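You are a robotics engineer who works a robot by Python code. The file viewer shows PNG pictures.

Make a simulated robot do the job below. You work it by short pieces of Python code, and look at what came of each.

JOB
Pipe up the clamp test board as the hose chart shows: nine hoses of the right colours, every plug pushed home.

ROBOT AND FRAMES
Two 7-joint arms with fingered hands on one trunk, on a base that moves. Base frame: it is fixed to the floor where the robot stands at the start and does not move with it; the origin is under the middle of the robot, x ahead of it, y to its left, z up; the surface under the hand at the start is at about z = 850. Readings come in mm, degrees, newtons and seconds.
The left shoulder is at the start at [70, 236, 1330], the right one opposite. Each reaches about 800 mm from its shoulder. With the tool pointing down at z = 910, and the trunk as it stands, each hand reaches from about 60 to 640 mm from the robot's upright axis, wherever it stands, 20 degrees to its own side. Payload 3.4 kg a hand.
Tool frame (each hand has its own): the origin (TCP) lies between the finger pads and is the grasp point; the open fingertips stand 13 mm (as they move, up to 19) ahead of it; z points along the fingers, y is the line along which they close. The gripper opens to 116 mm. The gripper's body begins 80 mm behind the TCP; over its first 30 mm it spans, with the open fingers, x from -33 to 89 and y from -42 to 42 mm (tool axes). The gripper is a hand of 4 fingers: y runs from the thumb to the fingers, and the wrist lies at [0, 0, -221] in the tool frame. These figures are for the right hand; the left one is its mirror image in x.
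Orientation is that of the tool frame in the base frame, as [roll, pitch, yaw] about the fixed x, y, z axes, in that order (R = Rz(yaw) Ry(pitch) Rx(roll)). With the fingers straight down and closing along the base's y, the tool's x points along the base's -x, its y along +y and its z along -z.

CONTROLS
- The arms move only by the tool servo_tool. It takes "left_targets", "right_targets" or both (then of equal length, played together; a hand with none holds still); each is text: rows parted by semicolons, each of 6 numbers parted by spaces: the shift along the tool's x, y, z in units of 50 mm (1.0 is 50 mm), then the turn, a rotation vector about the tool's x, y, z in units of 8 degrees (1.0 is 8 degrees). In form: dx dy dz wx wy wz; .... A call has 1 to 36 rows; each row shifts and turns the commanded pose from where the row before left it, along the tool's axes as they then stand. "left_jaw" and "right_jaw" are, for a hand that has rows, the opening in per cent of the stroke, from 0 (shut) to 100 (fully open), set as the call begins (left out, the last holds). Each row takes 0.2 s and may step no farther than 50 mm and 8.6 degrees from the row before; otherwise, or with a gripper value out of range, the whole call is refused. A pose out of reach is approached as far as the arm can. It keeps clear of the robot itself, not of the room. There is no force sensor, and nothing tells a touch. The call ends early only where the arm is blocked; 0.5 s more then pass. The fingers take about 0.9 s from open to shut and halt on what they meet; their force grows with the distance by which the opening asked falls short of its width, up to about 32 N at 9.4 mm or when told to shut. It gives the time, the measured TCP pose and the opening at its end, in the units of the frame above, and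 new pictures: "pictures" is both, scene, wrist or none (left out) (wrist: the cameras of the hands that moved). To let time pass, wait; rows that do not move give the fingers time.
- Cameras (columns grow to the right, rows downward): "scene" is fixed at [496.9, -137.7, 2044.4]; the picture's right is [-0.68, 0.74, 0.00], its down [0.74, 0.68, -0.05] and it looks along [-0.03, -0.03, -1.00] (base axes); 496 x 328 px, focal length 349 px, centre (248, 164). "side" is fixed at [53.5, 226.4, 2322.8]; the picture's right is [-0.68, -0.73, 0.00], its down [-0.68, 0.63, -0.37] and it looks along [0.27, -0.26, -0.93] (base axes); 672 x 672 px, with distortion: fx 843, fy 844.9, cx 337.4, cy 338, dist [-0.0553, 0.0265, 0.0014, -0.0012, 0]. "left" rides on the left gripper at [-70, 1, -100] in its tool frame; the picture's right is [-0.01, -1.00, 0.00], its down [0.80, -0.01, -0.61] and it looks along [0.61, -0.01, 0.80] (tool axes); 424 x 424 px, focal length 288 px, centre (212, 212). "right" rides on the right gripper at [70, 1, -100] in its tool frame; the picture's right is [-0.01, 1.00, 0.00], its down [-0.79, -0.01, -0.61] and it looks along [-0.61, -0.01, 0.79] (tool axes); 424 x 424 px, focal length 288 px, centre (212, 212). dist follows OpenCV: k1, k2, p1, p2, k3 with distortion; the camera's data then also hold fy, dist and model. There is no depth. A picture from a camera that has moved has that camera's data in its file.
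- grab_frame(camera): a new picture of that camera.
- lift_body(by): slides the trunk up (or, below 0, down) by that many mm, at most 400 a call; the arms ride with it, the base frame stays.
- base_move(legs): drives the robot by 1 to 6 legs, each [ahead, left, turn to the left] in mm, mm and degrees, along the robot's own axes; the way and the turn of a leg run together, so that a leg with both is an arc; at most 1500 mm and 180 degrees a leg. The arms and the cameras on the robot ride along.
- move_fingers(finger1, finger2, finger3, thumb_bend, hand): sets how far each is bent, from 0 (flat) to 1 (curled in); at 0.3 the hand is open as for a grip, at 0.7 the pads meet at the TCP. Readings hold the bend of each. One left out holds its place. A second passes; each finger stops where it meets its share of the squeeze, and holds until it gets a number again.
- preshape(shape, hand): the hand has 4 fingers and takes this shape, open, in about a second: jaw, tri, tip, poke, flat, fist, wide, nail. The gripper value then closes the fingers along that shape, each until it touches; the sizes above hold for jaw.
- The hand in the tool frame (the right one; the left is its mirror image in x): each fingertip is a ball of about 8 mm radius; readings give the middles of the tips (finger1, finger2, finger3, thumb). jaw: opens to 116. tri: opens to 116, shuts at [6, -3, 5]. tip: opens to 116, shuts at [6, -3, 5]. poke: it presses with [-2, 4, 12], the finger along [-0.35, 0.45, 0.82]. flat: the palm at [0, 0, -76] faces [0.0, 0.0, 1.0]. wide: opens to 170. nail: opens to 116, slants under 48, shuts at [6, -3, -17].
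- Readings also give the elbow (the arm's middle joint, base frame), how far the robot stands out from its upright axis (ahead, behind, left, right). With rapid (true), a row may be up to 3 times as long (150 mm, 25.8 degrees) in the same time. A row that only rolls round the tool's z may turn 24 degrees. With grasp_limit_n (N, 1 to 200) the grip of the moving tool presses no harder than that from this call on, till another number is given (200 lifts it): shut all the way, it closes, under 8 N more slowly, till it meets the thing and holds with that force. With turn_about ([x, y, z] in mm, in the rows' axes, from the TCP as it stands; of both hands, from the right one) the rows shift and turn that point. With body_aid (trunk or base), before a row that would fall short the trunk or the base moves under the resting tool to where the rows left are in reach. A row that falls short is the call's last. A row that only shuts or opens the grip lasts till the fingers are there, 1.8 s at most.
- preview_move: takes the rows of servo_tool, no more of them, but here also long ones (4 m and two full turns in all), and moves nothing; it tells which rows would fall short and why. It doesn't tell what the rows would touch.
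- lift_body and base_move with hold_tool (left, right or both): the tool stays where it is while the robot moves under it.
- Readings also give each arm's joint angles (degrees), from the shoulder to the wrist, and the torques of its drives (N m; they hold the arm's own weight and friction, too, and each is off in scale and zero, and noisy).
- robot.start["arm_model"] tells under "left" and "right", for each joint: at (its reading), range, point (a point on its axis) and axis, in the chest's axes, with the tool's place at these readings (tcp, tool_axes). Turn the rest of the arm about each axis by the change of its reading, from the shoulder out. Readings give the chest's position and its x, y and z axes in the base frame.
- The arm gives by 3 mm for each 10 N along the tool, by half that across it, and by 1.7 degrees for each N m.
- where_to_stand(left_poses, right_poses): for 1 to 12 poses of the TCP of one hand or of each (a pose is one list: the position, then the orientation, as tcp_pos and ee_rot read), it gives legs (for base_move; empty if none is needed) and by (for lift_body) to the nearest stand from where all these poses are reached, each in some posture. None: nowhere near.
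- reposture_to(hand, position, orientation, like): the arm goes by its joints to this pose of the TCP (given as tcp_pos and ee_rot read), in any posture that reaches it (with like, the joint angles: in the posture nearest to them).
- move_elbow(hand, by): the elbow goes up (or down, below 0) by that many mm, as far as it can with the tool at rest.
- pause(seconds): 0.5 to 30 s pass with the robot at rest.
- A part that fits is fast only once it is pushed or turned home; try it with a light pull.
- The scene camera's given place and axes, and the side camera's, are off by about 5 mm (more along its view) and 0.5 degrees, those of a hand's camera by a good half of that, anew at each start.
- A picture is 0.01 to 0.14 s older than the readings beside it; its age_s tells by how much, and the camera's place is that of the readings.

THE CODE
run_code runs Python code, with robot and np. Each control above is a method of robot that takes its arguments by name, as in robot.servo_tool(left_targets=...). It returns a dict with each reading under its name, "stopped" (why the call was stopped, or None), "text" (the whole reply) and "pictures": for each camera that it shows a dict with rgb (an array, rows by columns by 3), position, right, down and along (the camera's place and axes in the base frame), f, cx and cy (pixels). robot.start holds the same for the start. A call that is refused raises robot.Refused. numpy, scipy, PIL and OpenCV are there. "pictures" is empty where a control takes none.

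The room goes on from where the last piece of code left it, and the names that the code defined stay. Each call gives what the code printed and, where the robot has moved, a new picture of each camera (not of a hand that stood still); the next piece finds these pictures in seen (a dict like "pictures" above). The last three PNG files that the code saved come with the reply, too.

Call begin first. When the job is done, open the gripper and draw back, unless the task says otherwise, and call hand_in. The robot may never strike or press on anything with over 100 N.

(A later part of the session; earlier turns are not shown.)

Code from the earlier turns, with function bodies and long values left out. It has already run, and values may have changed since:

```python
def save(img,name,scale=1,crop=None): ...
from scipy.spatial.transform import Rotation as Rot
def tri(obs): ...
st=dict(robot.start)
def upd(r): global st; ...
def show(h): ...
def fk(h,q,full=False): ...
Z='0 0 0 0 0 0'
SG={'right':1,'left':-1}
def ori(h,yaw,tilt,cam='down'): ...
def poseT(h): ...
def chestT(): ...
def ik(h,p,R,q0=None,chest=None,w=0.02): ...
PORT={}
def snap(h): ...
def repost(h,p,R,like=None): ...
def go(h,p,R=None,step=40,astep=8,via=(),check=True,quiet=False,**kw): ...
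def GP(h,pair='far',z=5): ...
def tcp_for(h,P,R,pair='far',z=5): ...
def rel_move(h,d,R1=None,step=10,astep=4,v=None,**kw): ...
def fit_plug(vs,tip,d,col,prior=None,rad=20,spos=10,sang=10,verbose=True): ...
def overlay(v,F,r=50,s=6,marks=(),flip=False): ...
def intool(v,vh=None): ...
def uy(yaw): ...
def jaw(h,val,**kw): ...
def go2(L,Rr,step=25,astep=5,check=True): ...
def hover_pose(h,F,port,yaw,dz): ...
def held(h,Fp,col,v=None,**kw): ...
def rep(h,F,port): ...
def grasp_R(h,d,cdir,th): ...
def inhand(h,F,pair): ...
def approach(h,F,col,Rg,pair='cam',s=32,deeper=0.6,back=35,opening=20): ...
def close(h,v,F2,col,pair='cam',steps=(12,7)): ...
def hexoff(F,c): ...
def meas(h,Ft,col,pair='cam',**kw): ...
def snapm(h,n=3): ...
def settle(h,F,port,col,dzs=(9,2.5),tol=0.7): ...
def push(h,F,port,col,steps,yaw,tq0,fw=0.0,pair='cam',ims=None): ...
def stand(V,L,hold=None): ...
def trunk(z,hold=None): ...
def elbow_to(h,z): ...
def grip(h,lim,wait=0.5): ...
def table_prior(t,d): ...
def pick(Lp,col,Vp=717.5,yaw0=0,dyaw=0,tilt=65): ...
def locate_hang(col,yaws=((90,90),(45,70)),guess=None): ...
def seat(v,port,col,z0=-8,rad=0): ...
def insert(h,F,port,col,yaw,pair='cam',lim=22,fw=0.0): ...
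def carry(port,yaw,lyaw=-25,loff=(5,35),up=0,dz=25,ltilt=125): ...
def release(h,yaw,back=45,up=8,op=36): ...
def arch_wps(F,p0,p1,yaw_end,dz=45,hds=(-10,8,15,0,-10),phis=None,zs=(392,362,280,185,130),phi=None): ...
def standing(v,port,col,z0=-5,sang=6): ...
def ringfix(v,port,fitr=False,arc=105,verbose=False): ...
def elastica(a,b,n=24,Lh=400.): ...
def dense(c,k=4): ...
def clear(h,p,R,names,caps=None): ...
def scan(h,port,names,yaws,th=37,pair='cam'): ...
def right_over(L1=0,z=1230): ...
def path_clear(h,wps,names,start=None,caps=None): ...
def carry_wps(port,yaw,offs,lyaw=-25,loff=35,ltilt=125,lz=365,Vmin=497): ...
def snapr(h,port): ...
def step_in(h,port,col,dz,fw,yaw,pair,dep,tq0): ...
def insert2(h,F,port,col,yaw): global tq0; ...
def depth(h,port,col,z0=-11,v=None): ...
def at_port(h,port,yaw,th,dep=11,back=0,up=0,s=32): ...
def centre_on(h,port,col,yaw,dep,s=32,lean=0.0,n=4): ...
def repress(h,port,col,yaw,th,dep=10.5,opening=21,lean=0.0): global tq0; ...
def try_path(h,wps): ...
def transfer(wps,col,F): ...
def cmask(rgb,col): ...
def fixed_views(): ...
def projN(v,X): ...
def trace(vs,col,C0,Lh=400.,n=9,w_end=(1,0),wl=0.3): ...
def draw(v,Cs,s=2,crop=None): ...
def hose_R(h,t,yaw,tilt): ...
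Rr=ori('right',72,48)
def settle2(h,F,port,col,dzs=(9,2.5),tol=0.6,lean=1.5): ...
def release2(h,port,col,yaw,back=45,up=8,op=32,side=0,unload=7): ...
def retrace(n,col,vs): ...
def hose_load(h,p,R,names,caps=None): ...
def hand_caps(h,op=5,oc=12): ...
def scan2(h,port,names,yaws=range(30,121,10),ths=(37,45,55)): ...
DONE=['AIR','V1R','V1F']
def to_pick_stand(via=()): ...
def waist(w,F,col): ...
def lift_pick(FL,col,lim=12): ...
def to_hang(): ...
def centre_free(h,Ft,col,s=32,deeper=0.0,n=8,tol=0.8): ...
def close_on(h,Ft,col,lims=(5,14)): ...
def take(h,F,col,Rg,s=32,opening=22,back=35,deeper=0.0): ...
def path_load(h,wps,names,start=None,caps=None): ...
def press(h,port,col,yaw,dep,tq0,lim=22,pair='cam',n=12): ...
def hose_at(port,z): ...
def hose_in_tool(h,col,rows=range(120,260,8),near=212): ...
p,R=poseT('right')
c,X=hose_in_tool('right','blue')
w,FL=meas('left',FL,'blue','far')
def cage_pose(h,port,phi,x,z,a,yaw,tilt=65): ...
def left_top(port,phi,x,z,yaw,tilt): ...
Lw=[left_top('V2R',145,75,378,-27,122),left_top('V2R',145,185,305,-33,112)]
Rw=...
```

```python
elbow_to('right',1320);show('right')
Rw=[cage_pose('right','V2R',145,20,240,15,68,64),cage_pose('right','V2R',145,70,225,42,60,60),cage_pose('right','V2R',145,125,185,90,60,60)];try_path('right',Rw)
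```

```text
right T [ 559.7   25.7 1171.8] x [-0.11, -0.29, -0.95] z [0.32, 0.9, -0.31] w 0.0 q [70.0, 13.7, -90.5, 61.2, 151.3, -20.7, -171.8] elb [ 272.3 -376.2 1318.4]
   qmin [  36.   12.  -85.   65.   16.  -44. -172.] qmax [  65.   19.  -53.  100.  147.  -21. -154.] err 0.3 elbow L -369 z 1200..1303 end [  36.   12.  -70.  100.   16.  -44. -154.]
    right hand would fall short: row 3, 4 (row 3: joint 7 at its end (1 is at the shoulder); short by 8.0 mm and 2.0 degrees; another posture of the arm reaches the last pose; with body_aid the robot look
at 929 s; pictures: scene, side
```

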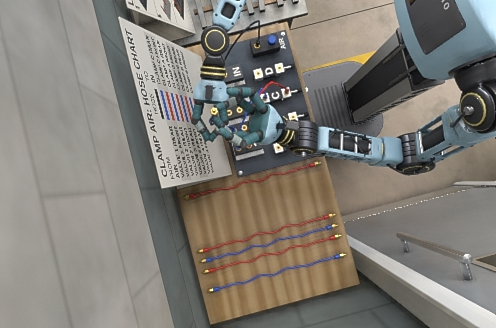

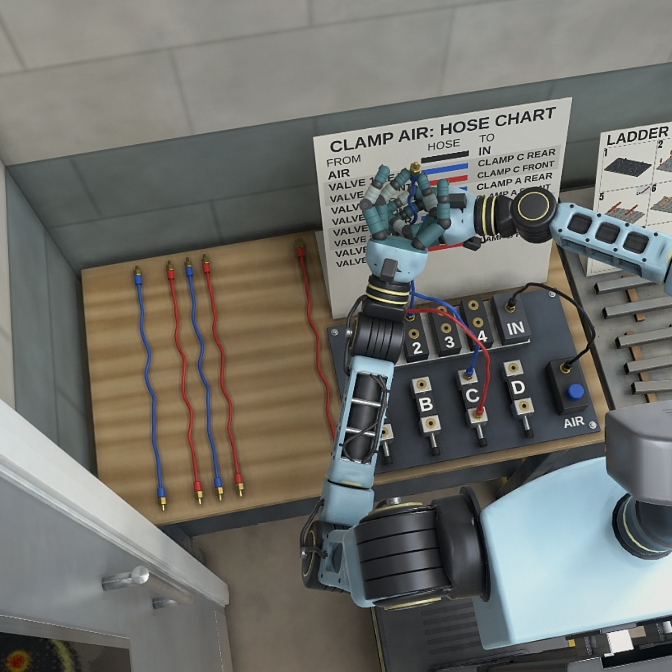

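```python
elbow_to('right',1195);show('right')
def cage_pose(h,port,phi,x,z,roll,yaw,tilt=62):
    u=uy(phi);R0=ori(h,yaw,tilt);Rs=[R0@Rot.from_rotvec([0,0,np.radians(s*roll)]).as_matrix() for s in (1,-1)]
    R=min(Rs,key=lambda R:SG[h]*R[:,0]@u)
    return PORT[port]+[0,0,30]+x*u+[0,0,z]+18*R[:,2],R
for rl in ((8,35,85),(5,25,70)):
    Rw=[cage_pose('right','V2R',145,20,240,rl[0],66,66),cage_pose('right','V2R',145,70,225,rl[1],60,62),cage_pose('right','V2R',145,125,185,rl[2],58,60)];try_path('right',Rw)
```

```text
right T [ 559.9   25.1 1170.2] x [-0.11, -0.29, -0.95] z [0.32, 0.9, -0.31] w 0.0 q [38.7, -7.2, -23.7, 60.9, 68.7, -53.0, -152.9] elb [ 204.7 -292.2 1219.4]
   qmin [  23.   -5.  -62.   69.   21.  -55. -165.] qmax [  35.    9.  -26.   98.   65.  -44. -135.] err 0.0 elbow L -301 z 1171..1207 end [  29.    9.  -62.   98.   21.  -44. -165.]
    every row is in reach
   qmin [  22.   -5.  -59.   69.   21.  -55. -155.] qmax [  35.    7.  -26.   98.   65.  -45. -132.] err 0.0 elbow L -301 z 1168..1207 end [  26.    7.  -59.   98.   21.  -45. -155.]
    every row is in reach
at 931 s; pictures: scene, side
```

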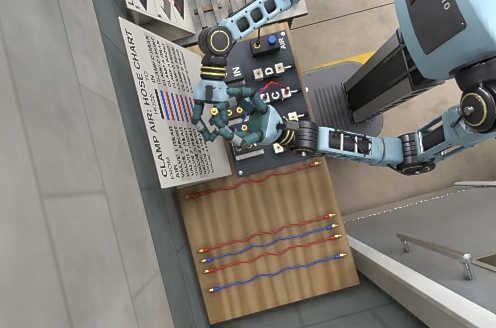

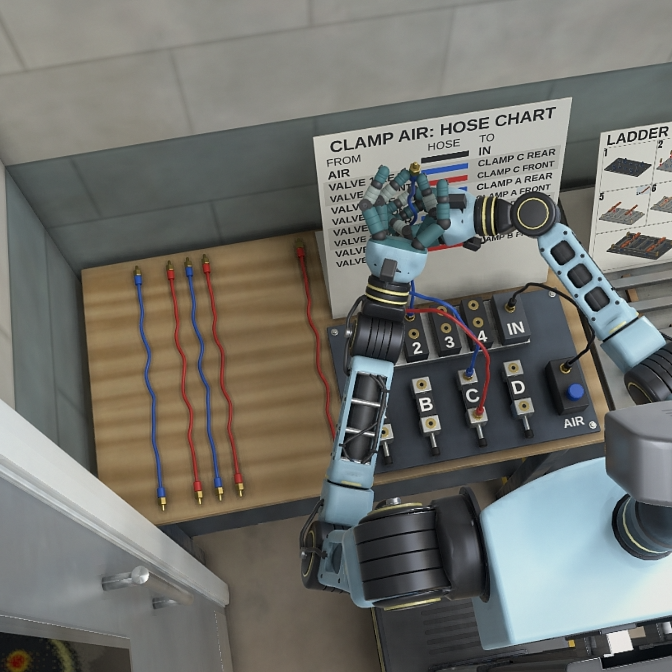

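```python
Rw=[cage_pose('right','V2R',145,20,240,8,66,66),cage_pose('right','V2R',145,72,222,38,60,62)]
Lw=[left_top('V2R',145,80,372,-27,122),left_top('V2R',145,200,290,-30,110)]
go2(Lw,Rw,step=15,astep=4);show('left');show('right')
vs=fixed_views();save(draw(vs[0],[],3,(250,180,600,480)),'a.png')
```

```text
left T [ 324.3  109.2 1246.8] x [0.3, -0.17, -0.94] z [0.81, -0.47, 0.35] w 64.3 q [-52.4, 36.0, 6.8, 133.2, 10.8, 33.4, 107.0] elb [-134.   300.3 1257. ]
right T [ 444.7   46.2 1155.7] x [0.35, -0.63, -0.69] z [0.44, 0.76, -0.47] w 0.0 q [23.5, 3.4, -43.9, 98.2, 33.3, -51.3, -142.3] elb [ 144.4 -336.  1172.2]
at 936 s; pictures: scene, right, left, side, a.png
```

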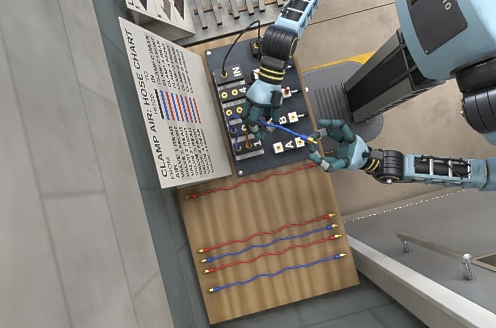

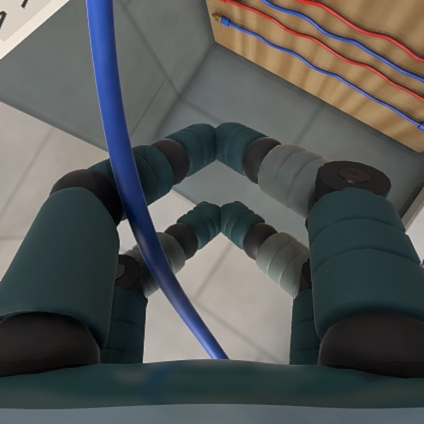

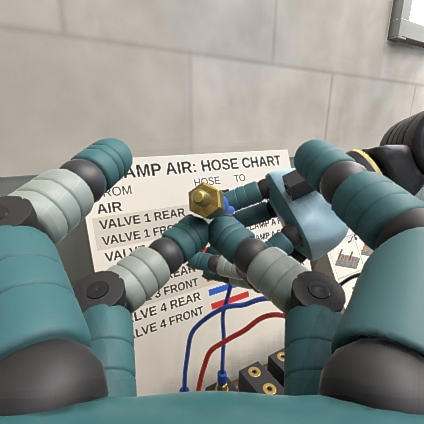

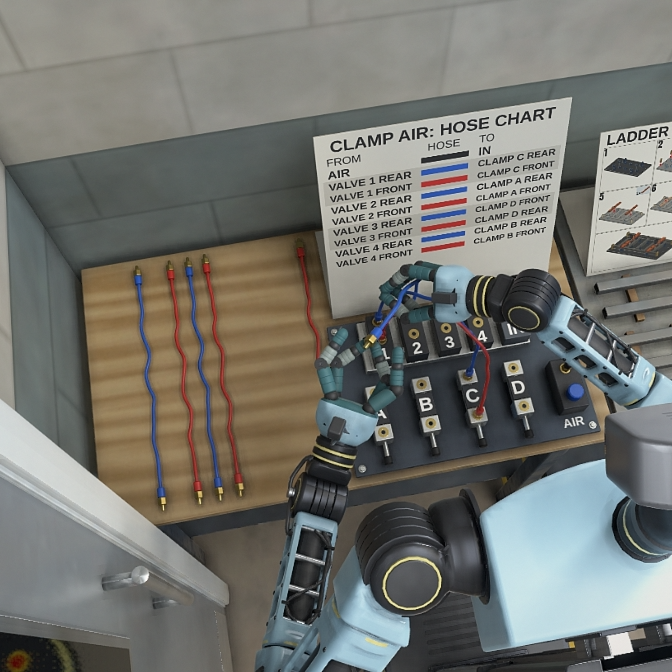

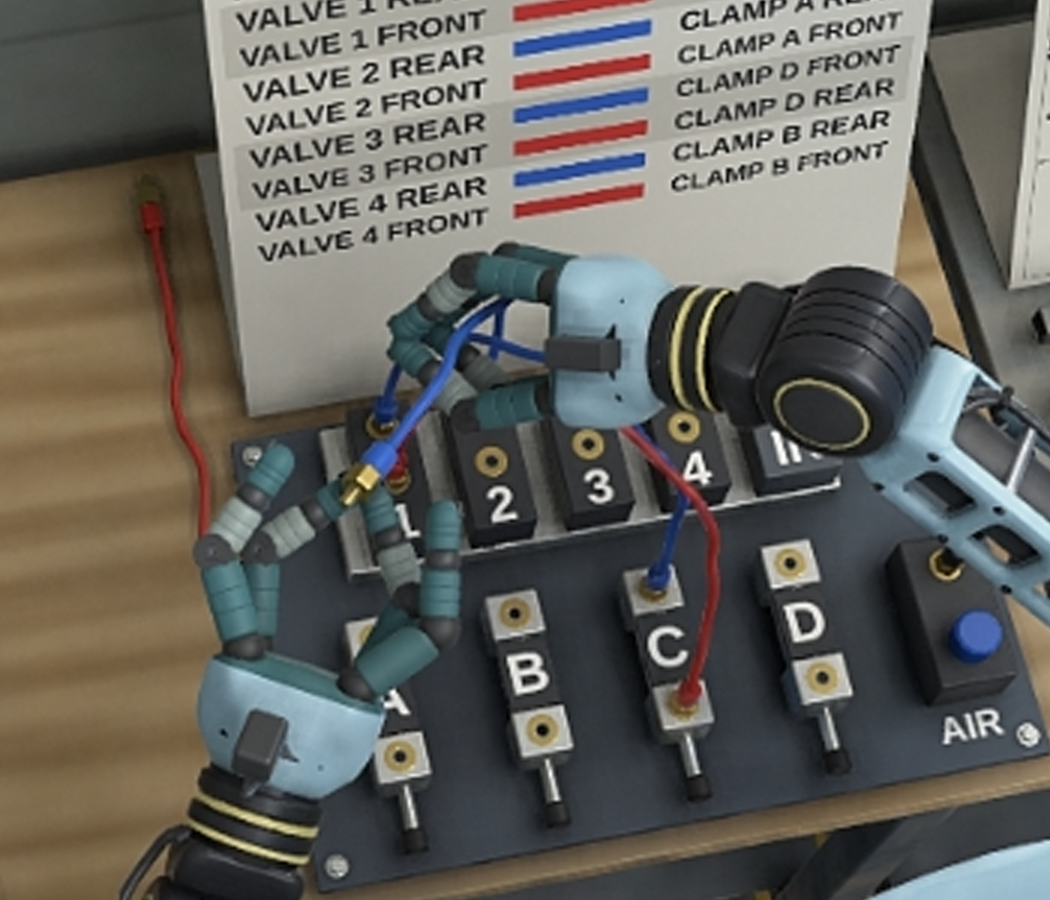

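```python
p,R=poseT('left')
wps=[(p+[-5,5,-50],None),(p+[-25,25,-90],ori('left',-25,100,'up'))];try_path('left',wps)
go('left',*wps[-1],via=wps[:-1],step=12,astep=4);jaw('left',36,grasp_limit_n=200);show('left')
go('right',*cage_pose('right','V2R',145,115,185,75,58,60),step=10,astep=4);show('right');upd(robot.pause(seconds=2))
vs=fixed_views();save(draw(vs[0],[],3,(250,180,600,480)),'a.png')
```

```text
qmin [-57.  33.   1. 123.   9.  35. 104.] qmax [-48.  36.   5. 129.  10.  41. 107.] err 0.0 elbow L 299 z 1243..1266 end [-57.  33.   5. 125.   9.  35. 104.]
    every row is in reach
  jaw 36 42.0 [0.55, 0.56, 0.56, 0.56] [[-19.2, 29.2, 5.2], [19.2, 28.8, 3.6], [19.2, -28.2, 4.8], [-19.3, -29.2, 5.5]]
left T [ 298.4  135.  1157.2] x [0.16, -0.08, -0.98] z [0.89, -0.42, 0.17] w 42.0 q [-57.8, 33.1, 5.2, 124.4, 8.5, 36.1, 104.2] elb [-160.8  285.8 1269.9]
right T [ 413.4   69.6 1115.1] x [0.75, -0.62, -0.23] z [0.46, 0.73, -0.5] w 0.0 q [33.2, 11.1, -64.7, 97.4, 23.7, -42.2, -151.8] elb [ 175.  -366.5 1192.6]
at 944 s; pictures: scene, right, left, side, a.png
```

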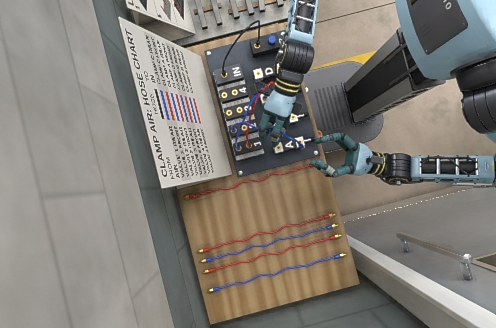

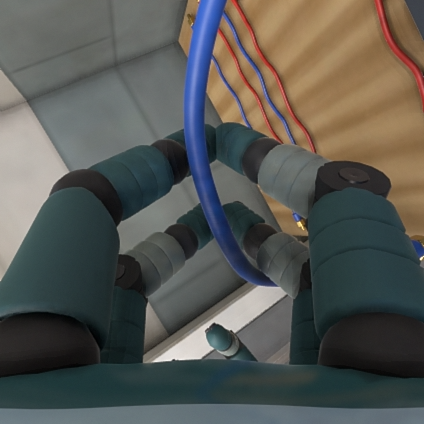

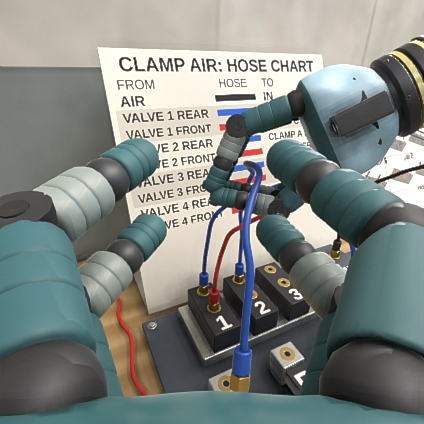

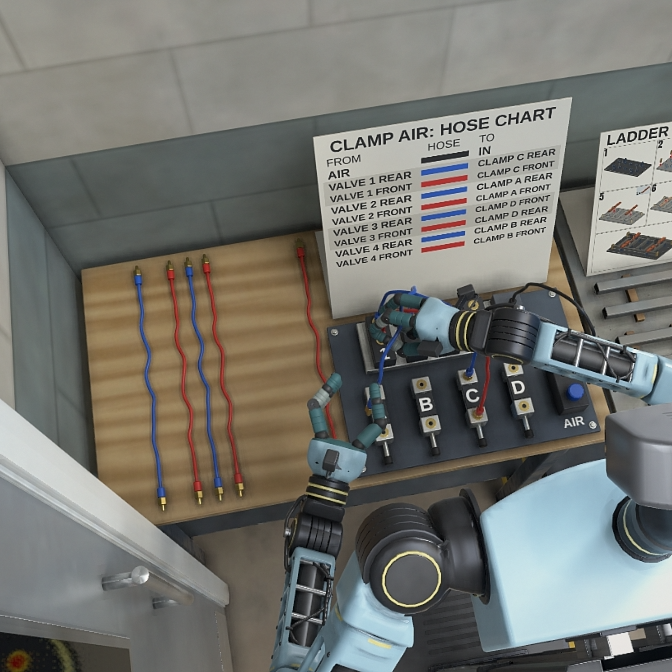

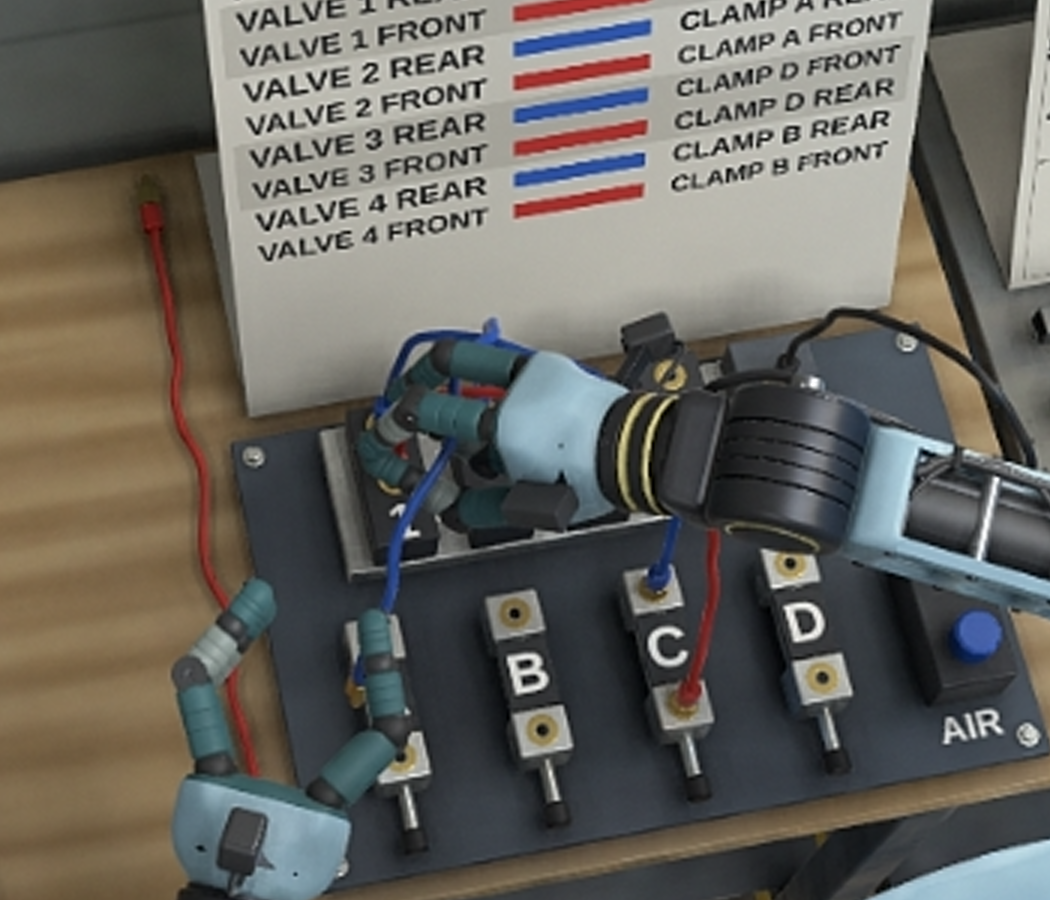

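```python
stand(-120,-120,'right');show('left')
def joint_path(h,q,n=7):
    q0=np.array(st[h+'_joint angles']);c,Rc=chestT()
    for t in np.linspace(0,1,n):
        P,Rt,pts,ax=fk(h,q0+(q-q0)*t,True);print('  tcp',(Rc@P+c).round(),'cam',(Rc@(P+Rt@[70*SG[h],0,-100])+c).round(),'elbow',(Rc@pts[3]+c).round())
Rl=ori('left',-30,45);pl=np.array([235,150,1075.])
for q0 in ([0,25,0,125,15,-60,-60],[-20,20,0,125,0,-40,-80]):
    q,e,el=ik('left',pl,Rl,q0=q0);print(q,e,el)
joint_path('left',q)
```

```text
stand [-119.8 -121.  1415.3]
left T [ 229.2  112.3 1155.2] x [0.15, -0.08, -0.99] z [0.89, -0.42, 0.17] w 41.8 q [-58.0, 33.1, 5.3, 124.6, 8.6, 36.0, 104.2] elb [-227.8  264.4 1268.9]
[ -49.4   34.6   21.1  137.6   54.2  -47.9 -113.2] 0.028728038818189684 [-200.5  279.3 1251.6]
[ -50.8   37.5   21.   137.6   54.1  -45.6 -110.9] 0.026043078071887497 [-197.6  290.4 1260.8]
  tcp [ 225.  113. 1157.] cam [ 125.  160. 1209.] elbow [-229.  267. 1270.]
  tcp [ 253.  138. 1140.] cam [ 145.  137. 1198.] elbow [-224.  271. 1268.]
  tcp [ 269.  157. 1122.] cam [ 162.  123. 1168.] elbow [-219.  275. 1266.]
  tcp [ 275.  168. 1104.] cam [ 164.  124. 1131.] elbow [-213.  279. 1264.]
  tcp [ 271.  169. 1090.] cam [ 152.  143. 1101.] elbow [-208.  283. 1263.]
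  tcp [ 257.  162. 1079.] cam [ 136.  175. 1089.] elbow [-203.  287. 1262.]
  tcp [ 235.  150. 1075.] cam [ 131.  210. 1096.] elbow [-198.  290. 1261.]
at 948 s; pictures: scene, left, side
```

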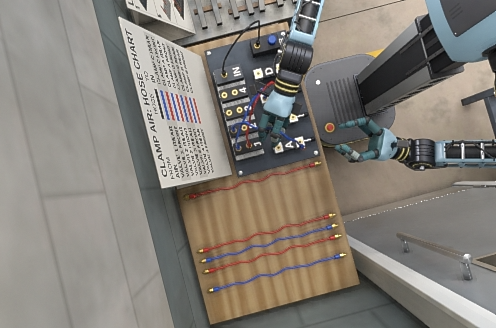

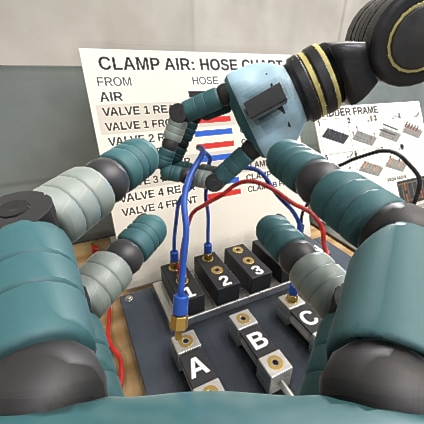

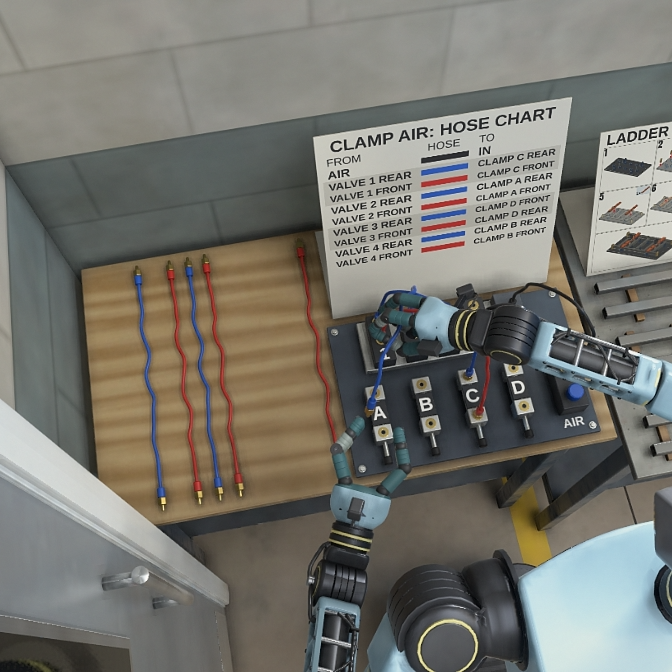

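```python
v0=snap('left');vs=fixed_views();J,er=tri([(vs[0],372.5,401),(v0,182,294)]);print(J,er)
repost('left',pl,Rl,q);upd(robot.pause(seconds=1))
v1=snap('left');F=fit_plug([v0,v1],J-[0,0,40],[0,0,-1],'blue',rad=15,spos=10,sang=15);print(F)
save(np.hstack([overlay(v0,F,50,4),overlay(v1,F,50,4,flip=True)]),'a.png')
for yaw in (-45,-30,-15):
    Rg=grasp_R('left',F['d'],-uy(yaw),45);pg=tcp_for('left',F['tip']-32*F['d'],Rg,'cam',4.5);print(yaw,pg,Rg[:,2]);try_path('left',[(pg,Rg)])
```

```text
[ 315.    98.2 1026.6] [0.1, 0.1]
left T [ 233.8  150.  1075.7] x [0.61, -0.36, 0.71] z [0.61, -0.36, -0.71] w 41.6 q [-53.0, 39.7, 21.6, 138.0, 54.3, -43.4, -109.4] elb [-198.2  297.3 1272. ]
{'tip': array([298.1, 107.4, 989. ]), 'd': array([-0.3,  0.2, -0.9]), 'phi': np.float64(0.7302504897785964), 'sc': [1.01, 1.08]}
-45 [ 319.2   92.1 1031.3] [ 0.2 -0.4 -0.9]
   qmin [ -46.   44.  -20.  112.   53.  -72. -106.] qmax [   4.   52.   17.  136.   57.  -48. -101.] err 0.0 elbow L 331 z 1223..1262 end [   4.   47.  -20.  112.   57.  -72. -105.]
    every row is in reach
-30 [ 321.    94.4 1031.1] [ 0.4 -0.2 -0.9]
   qmin [ -46.   40.  -17.  118.   38.  -76. -103.] qmax [ -1.  45.  17. 137.  50. -49. -89.] err 0.0 elbow L 310 z 1199..1257 end [ -1.  40. -17. 118.  38. -76. -89.]
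    every row is in reach
-15 [ 322.1   97.  1031.3] [ 0.4 -0.  -0.9]
   qmin [ -46.   30.  -17.  122.   17.  -82. -101.] qmax [ -4.  40.  16. 138.  46. -49. -77.] err 0.0 elbow L 298 z 1172..1252 end [ -4.  30. -17. 122.  17. -82. -77.]
    every row is in reach
at 954 s; pictures: scene, left, side, a.png
```

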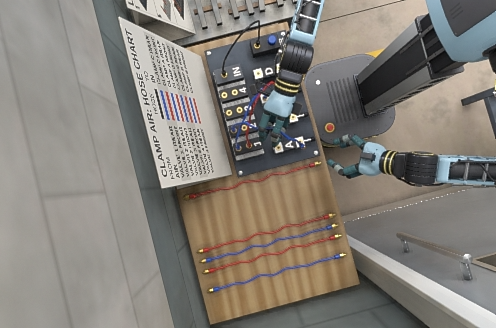

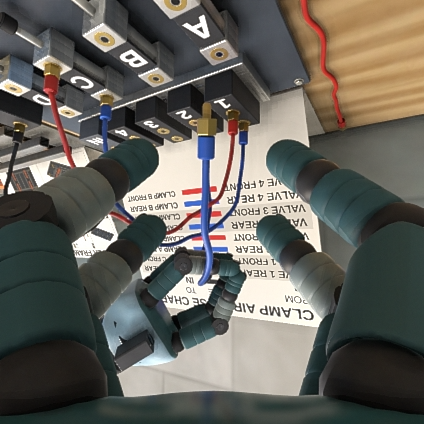

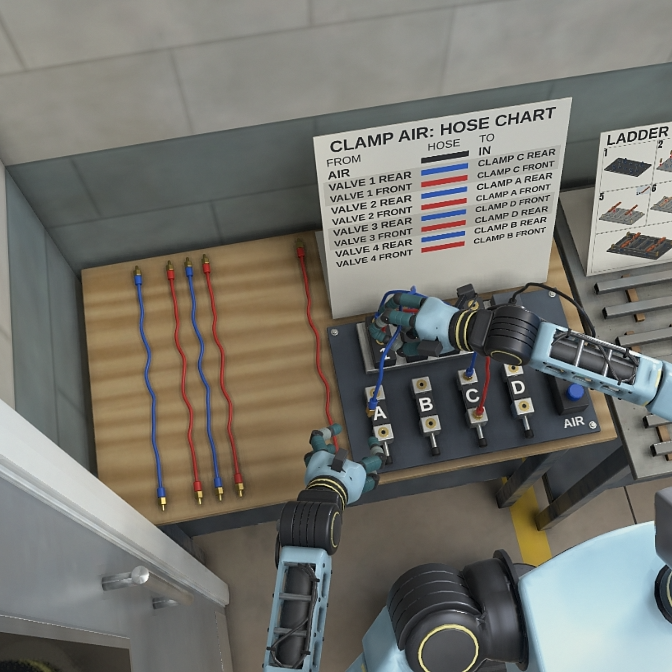

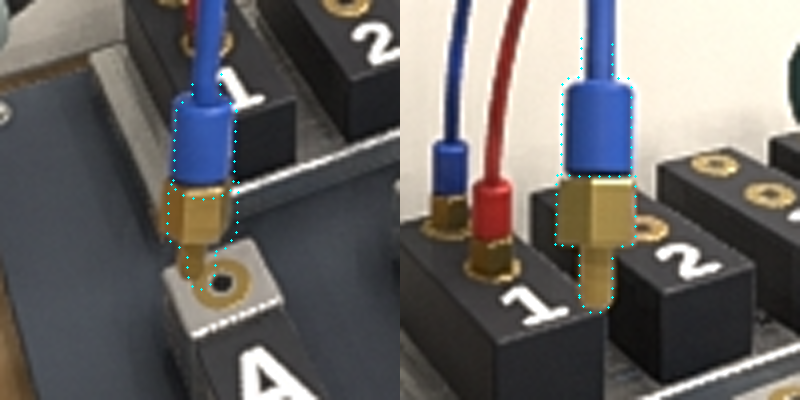

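```python
F=fit_plug([snap('left')],F['tip'],F['d'],'blue',rad=6,spos=3,sang=4);print(F)
FL,ims=take('left',F,'blue',grasp_R('left',F['d'],-uy(-30),45),opening=24)
save(np.hstack(ims),'a.png');show('left')
```

```text
{'tip': array([300.7, 105.9, 987. ]), 'd': array([-0.4,  0.2, -0.9]), 'phi': np.float64(0.7762126280734436), 'sc': [1.12]}
  along 1.8 toward cam 0.2 y 1.1  swing 1.2 [1.16]
  along 0.4 toward cam 0.1 y 0.1  swing 0.7 [1.2]
  grip 5 [0.67, 0.71, 0.71, 0.67] [[-19.4, 13.6, 3.8], [19.4, 5.3, 3.9], [19.3, -5.7, 3.6], [-19.5, -11.8, 4.5]]
  in hand: s 31.7  beyond pads 0.3  y 0.2  th 44.5  side lean -0.4  width 6.5 sc [1.16]
     hex 17
     waist 11.9
  grip 14 [0.67, 0.72, 0.71, 0.67] [[-19.2, 11.2, 4.8], [18.4, 5.1, 3.8], [18.7, -4.6, 3.8], [-18.7, -10.9, 3.7]]
  in hand: s 31.7  beyond pads -0.3  y 0.1  th 43.4  side lean -0.7  width 6.6 sc [1.13]
     hex 8
     waist 11.0
left T [ 328.6   90.4 1026.6] x [0.81, -0.47, 0.34] z [0.3, -0.16, -0.94] w 6.6 q [5.0, 38.1, -21.7, 115.3, 36.3, -81.8, -87.2] elb [  -3.3  275.  1198.4]
at 964 s; pictures: scene, left, side, a.png
```

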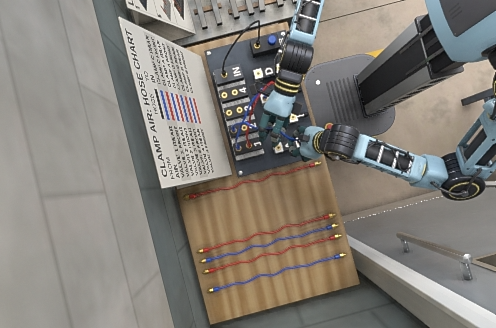

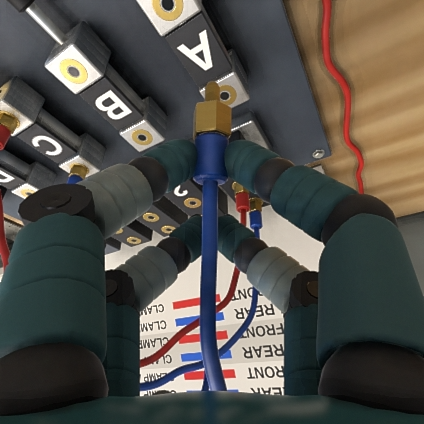

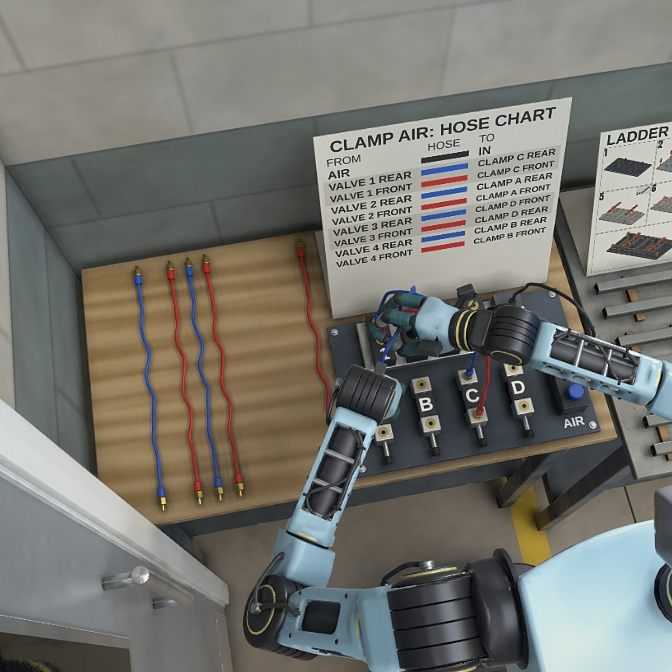

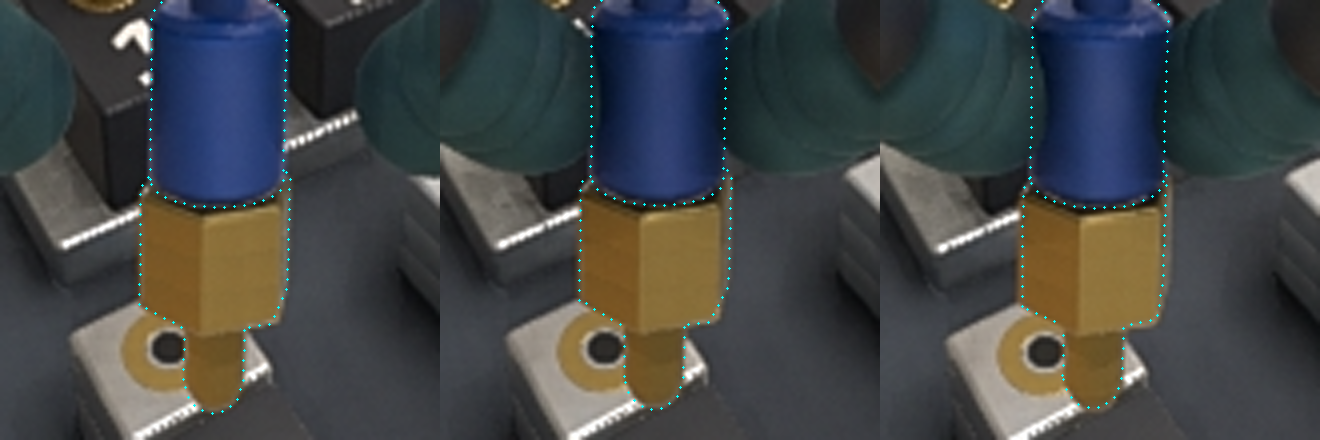

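```python
jaw('right',40,grasp_limit_n=200);p,R=poseT('right')
go('right',[440,-60,1210],ori('right',55,55),via=[(p-60*R[:,2]+[0,0,10],None)],step=15,astep=6);show('right')
w,FL=meas('left',FL,'blue');print(waist(w,FL,'blue'))
go('left',*hover_pose('left',FL,'AR',-25,22),step=10,astep=3);show('left')
v,FL=held('left',FL,'blue',sang=6);rep('left',FL,'AR');s_,o=inhand('left',FL,'cam');print(waist(v,FL,'blue'))
assert FL['sc'][0]>0.7 and abs(o)<4
dep,ims=insert2('left',FL,'AR','blue',-25)
save(np.hstack(ims),'a.png')
```

```text
jaw 40 45.8 [0.54, 0.54, 0.54, 0.54] [[18.9, 31.5, 4.9], [-19.7, 31.5, 4.7], [-18.5, -31.1, 5.0], [18.1, -31.1, 4.9]]
right T [ 441.2  -59.7 1209.9] x [-0.33, -0.47, -0.82] z [0.47, 0.67, -0.57] w 46.8 q [40.4, 14.8, -42.7, 97.9, 45.7, -61.3, -95.6] elb [ 134.8 -410.4 1223. ]
  in hand: s 32.5  beyond pads 1.8  y 0.4  th 45.0  side lean -0.7  width 0.0 sc [-0.06]
     hex -7
4.4
left T [375.5  76.7 964.1] x [0.64, -0.29, 0.71] z [0.63, -0.32, -0.71] w 0.0 q [-6.2, 31.6, -19.0, 102.0, 31.3, -39.9, -94.4] elb [ -49.4  248.  1175. ]
  tip-port [-2.4  3.2 23.4] lean [-8.7  5.5] tool [-40.9  -3.1  26.1] th 55.2 w 0.0
  in hand: s 31.0  beyond pads 5.3  y -3.1  th 55.2  side lean -2.2  width 0.0 sc [-0.02]
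3.2
Traceback (most recent call last):
  File "code157", line 6, in <module>
    assert FL['sc'][0]>0.7 and abs(o)<4
           ^^^^^^^^^^^^^^^^^^^^^^^^^^^^
AssertionError
at 971 s; pictures: scene, right, left, side
```

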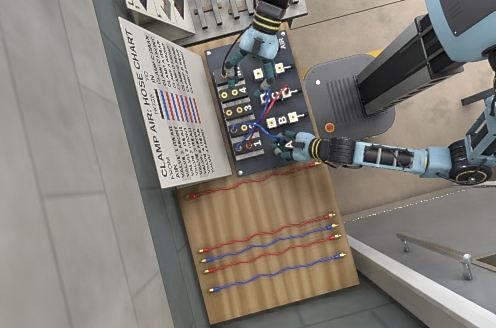

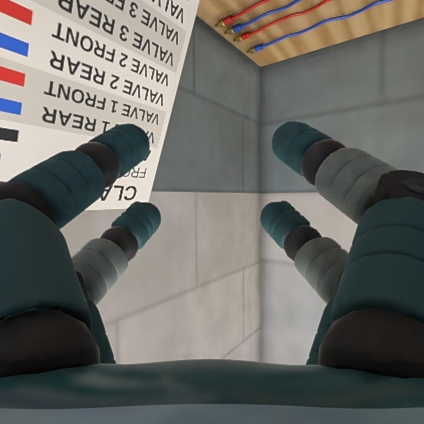

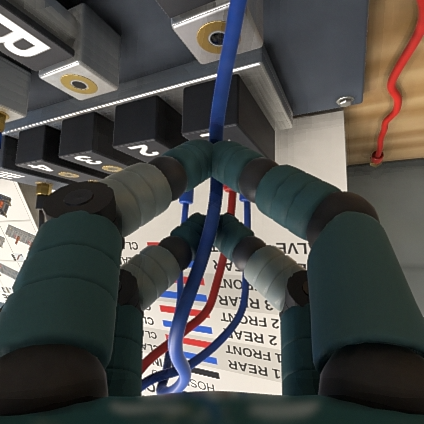

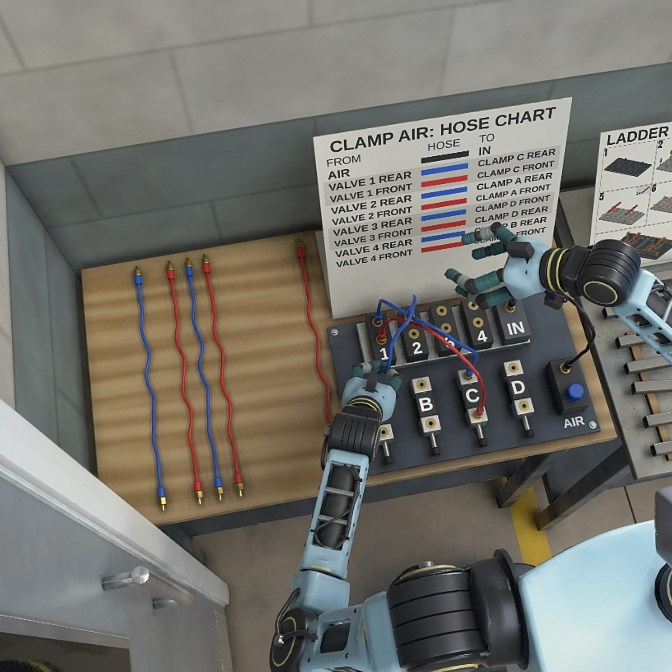

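```python
def tips(h): return np.array(st[h+'_fingertips'])
def avg(n=4):
    o=[]
    for i in range(n): upd(robot.pause(seconds=0.5));o.append(tips('left'))
    return np.mean(o,0)[:,1:].round(1).tolist()
print('now      ',avg())
upd(robot.servo_tool(left_targets=Z,grasp_limit_n=5));print('left 5   ',avg())
upd(robot.servo_tool(right_targets=Z,grasp_limit_n=200));print('right 200',avg())
upd(robot.servo_tool(left_targets=Z,grasp_limit_n=200));print('left 200 ',avg())
upd(robot.servo_tool(right_targets=Z,grasp_limit_n=5));print('right 5  ',avg())
r=upd(robot.servo_tool(left_targets=Z,grasp_limit_n=10));print('left 10  ',avg());print(r['text'][:1500])
```

```text
now       [[5.4, 4.2], [5.2, 5.3], [-5.2, 4.8], [-5.0, 4.0]]
left 5    [[6.0, 5.1], [6.4, 4.7], [-6.0, 5.5], [-6.3, 4.1]]
right 200 [[6.0, 5.1], [6.4, 4.7], [-5.8, 5.3], [-6.3, 4.1]]
left 200  [[4.5, 3.8], [3.8, 4.6], [-4.8, 5.5], [-4.2, 2.9]]
right 5   [[4.5, 3.8], [3.8, 4.6], [-4.8, 5.5], [-4.2, 2.9]]
left 10   [[5.3, 4.0], [5.0, 3.6], [-4.8, 5.5], [-5.2, 4.1]]
clock: 984.6
left_tcp_pos: [356.5, -141.2, 964.3]
left_ee_rot: [178.8, -44.8, -57.8]
left_width: 0.0
left_shape: jaw
left_bend: [0.71, 0.71, 0.71, 0.72]
left_fingertips: [[-18.5, 4.5, 3.8], [18.5, 5.0, 3.6], [19.8, -4.8, 5.5], [-17.6, -5.0, 3.4]]
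left_joint angles: [-6.2, 31.5, -18.9, 102.0, 31.2, -40.0, -94.4]
left_joint torques: [4.94, 2.89, 3.33, 4.6, 0.0, 0.58, 0.06]
left_elbow: [93.1, 232.9, 1173.6]
right_tcp_pos: [336.2, -291.3, 1210.3]
right_ee_rot: [179.8, 55.1, -158.4]
right_width: 46.8
right_shape: jaw
right_bend: [0.54, 0.54, 0.54, 0.54]
right_fingertips: [[18.7, 31.1, 4.9], [-18.2, 30.8, 3.5], [-18.5, -31.1, 5.0], [18.1, -31.1, 4.9]]
right_joint angles: [40.4, 14.8, -42.7, 97.9, 45.7, -61.3, -95.6]
right_joint torques: [16.22, -1.26, 3.97, 3.48, 0.03, 0.64, -0.11]
right_elbow: [-111.9, -417.2, 1223.0]
left joints allow a turn about the tool's z of: [210.0, -120.0]
trunk travel left (down, up): [-921.0, 19.0]
robot x, y, heading: [-169.6, -33.7, -33.7]
stands out: [608.0, 263.0, 445.0, 356.0]
chest position: [-166.9, -37.1, 1414.6]
chest axes: [[0.8339, -0.5518, -0.0022], [0.5518, 0.834, -0.0007], [0.0022, -0.0006, 1.0]]
at 987 s; pictures: scene, side
```

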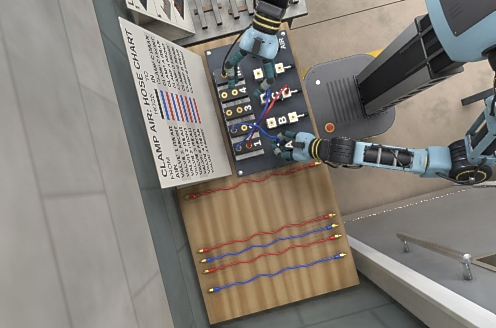

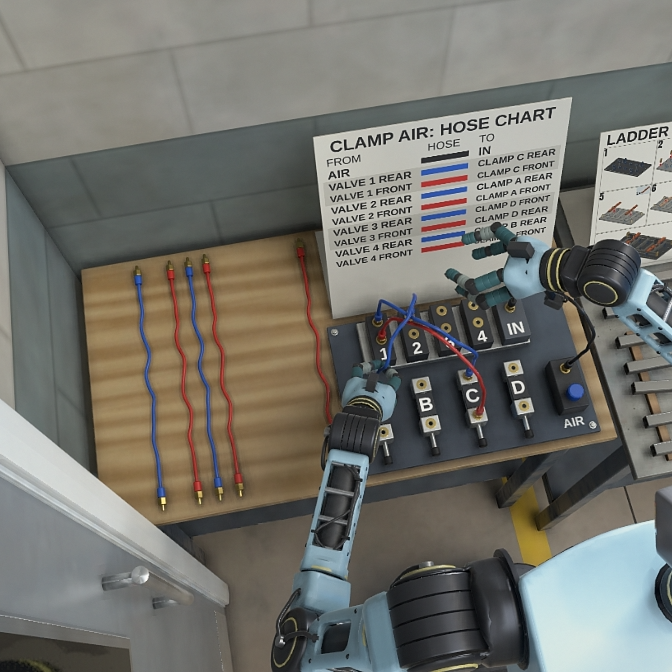

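```python
vs=fixed_views();vl=snap('left');p,R=poseT('left')
P0=PORT['V2R']+[0,0,30];far=p+R@GP('left','far',-8)
C0=np.array([P0,P0+[-5,3,70],P0+[-45,30,135],(P0+far)/2+[-25,20,110],far,p+[-25,5,-40],p+[-55,10,-70]])
C=trace(vs+[vl],'blue',C0,w_end=(1,0));print(C[::4].round())
save(draw(vs[0],[C],4,(300,270,520,470)),'a.png');save(draw(vl,[C],2),'b.png');save(draw(vs[1],[C],6,(215,80,340,180)),'c.png')
```

```text
[[ 497.   -9.  941.]
 [ 490.   -7.  983.]
 [ 482.   -5. 1023.]
 [ 464.    2. 1057.]
 [ 435.   18. 1071.]
 [ 412.   40. 1056.]
 [ 391.   56. 1035.]
 [ 385.   56. 1005.]
 [ 394.   51.  966.]
 [ 415.   47.  928.]
 [ 442.   41.  893.]]
at 987 s; pictures: a.png, b.png, c.png
```

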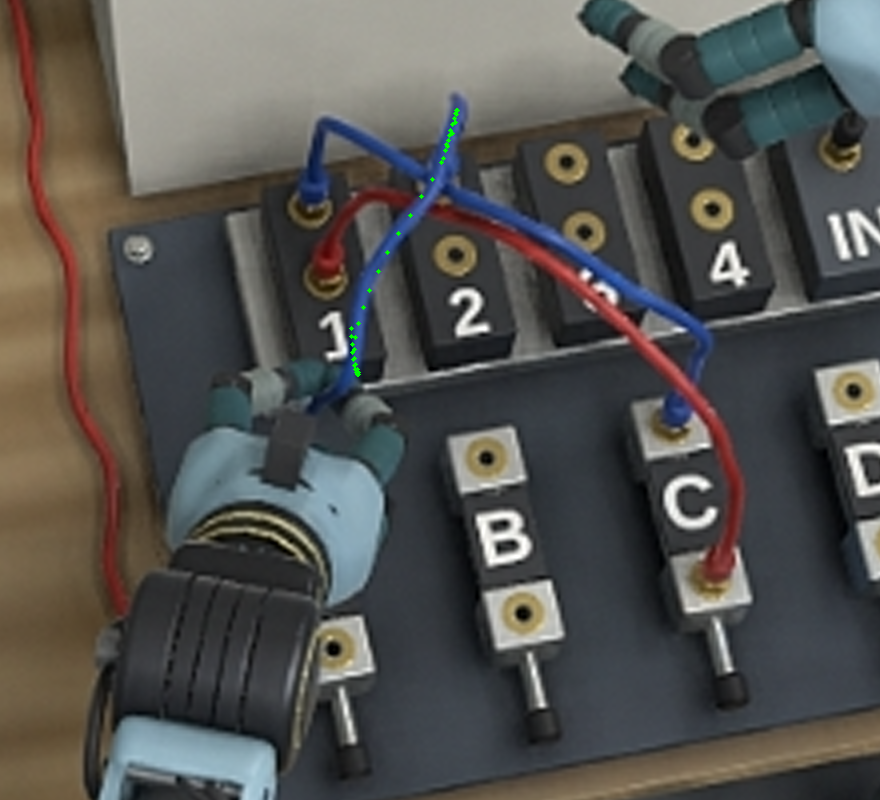

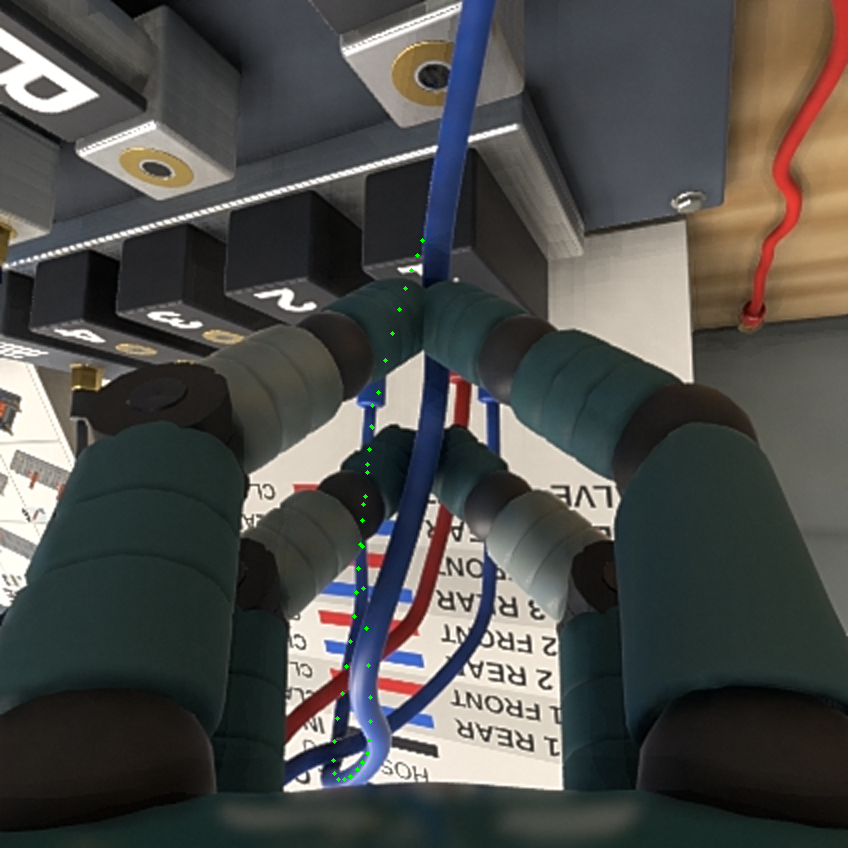

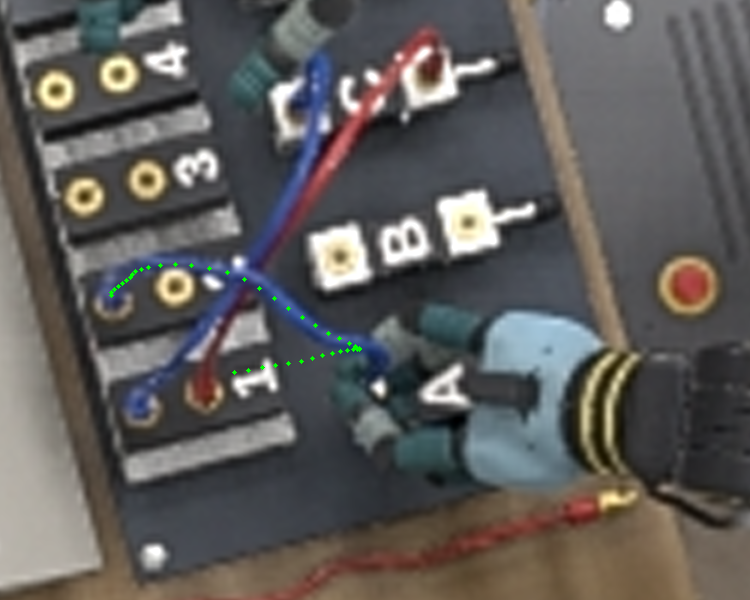

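```python
Rl=ori('left',-40,62);pl=tcp_for('left',[345,95,1105],Rl,'far',-6)
wps=[(poseT('left')[0]+[-15,8,60],ori('left',-30,52)),(pl,Rl)];try_path('left',wps)
go('left',*wps[-1],via=wps[:-1],step=10,astep=3);show('left')
Rr=ori('right',60,48)
wps=[([330,-60,1210],ori('right',55,50)),([255,0,1100],Rr),([262,20,1030],Rr)]
for r in path_load('right',wps,DONE,caps=hand_caps('right',30,30)): print(r)
try_path('right',wps)
```

```text
qmin [ -17.   34.  -18.  104.   34.  -39. -121.] qmax [ -7.  66. -13. 117.  80. -13. -96.] err 0.0 elbow L 360 z 1180..1292 end [ -17.   66.  -15.  117.   80.  -13. -121.]
    every row is in reach
Traceback (most recent call last):
  File "code160", line 3, in <module>
    go('left',*wps[-1],via=wps[:-1],step=10,astep=3);show('left')
    ~~^^^^^^^^^^^^^^^^^^^^^^^^^^^^^^^^^^^^^^^^^^^^^^
  File "code20", line 7, in go
    if worst>350: raise RuntimeError('elbow near door %.0f'%worst)
                  ^^^^^^^^^^^^^^^^^^^^^^^^^^^^^^^^^^^^^^^^^^^^^^^^
RuntimeError: elbow near door 360
at 987 s; pictures: scene, side
```

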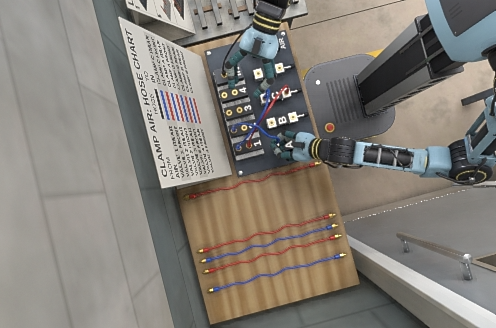

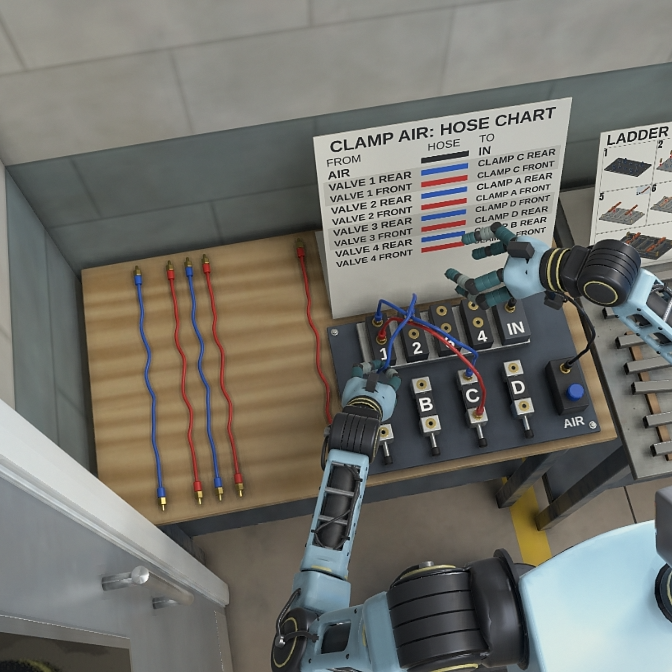

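```python
Rl=ori('left',-32,56);pl=tcp_for('left',[355,85,1105],Rl,'far',-6)
wps=[(poseT('left')[0]+[-15,8,60],ori('left',-28,50)),(pl,Rl)];try_path('left',wps)
go('left',*wps[-1],via=wps[:-1],step=10,astep=3);show('left');upd(robot.pause(seconds=1))
vs=fixed_views();save(draw(vs[0],[],4,(300,270,520,470)),'a.png');save(snap('left')['rgb'],'b.png',2)
Rr=ori('right',65,48)
wps=[([320,-80,1210],ori('right',55,50)),([262,-30,1110],Rr),([272,10,1020],Rr)]
for r in path_load('right',wps,DONE,caps=hand_caps('right',30,30)): print(r)
try_path('right',wps)
```

```text
qmin [-18.  33. -18. 104.  33. -40. -97.] qmax [ -7.  47.  -7. 123.  46. -35. -94.] err 0.0 elbow L 313 z 1179..1227 end [-18.  47.  -7. 123.  46. -35. -97.]
    every row is in reach
left T [ 351.3   87.1 1085.6] x [0.47, -0.29, 0.83] z [0.71, -0.44, -0.55] w 0.0 q [-18.5, 47.8, -7.5, 123.2, 45.1, -34.2, -95.1] elb [ -79.2  312.2 1227.2]
F 0.0  cap0 z0 | gap 99 chart 195
F 0.0  cap0 z0 | gap 89 chart 298
F 0.0  cap0 z0 | gap 66 chart 271
   qmin [ 20.  15. -62.  99.  27. -74. -94.] qmax [ 39.  24. -43. 126.  45. -48. -81.] err 0.0 elbow L -403 z 1164..1220 end [ 20.  15. -62.  99.  27. -48. -94.]
    every row is in reach
at 991 s; pictures: scene, left, side, a.png, b.png
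```

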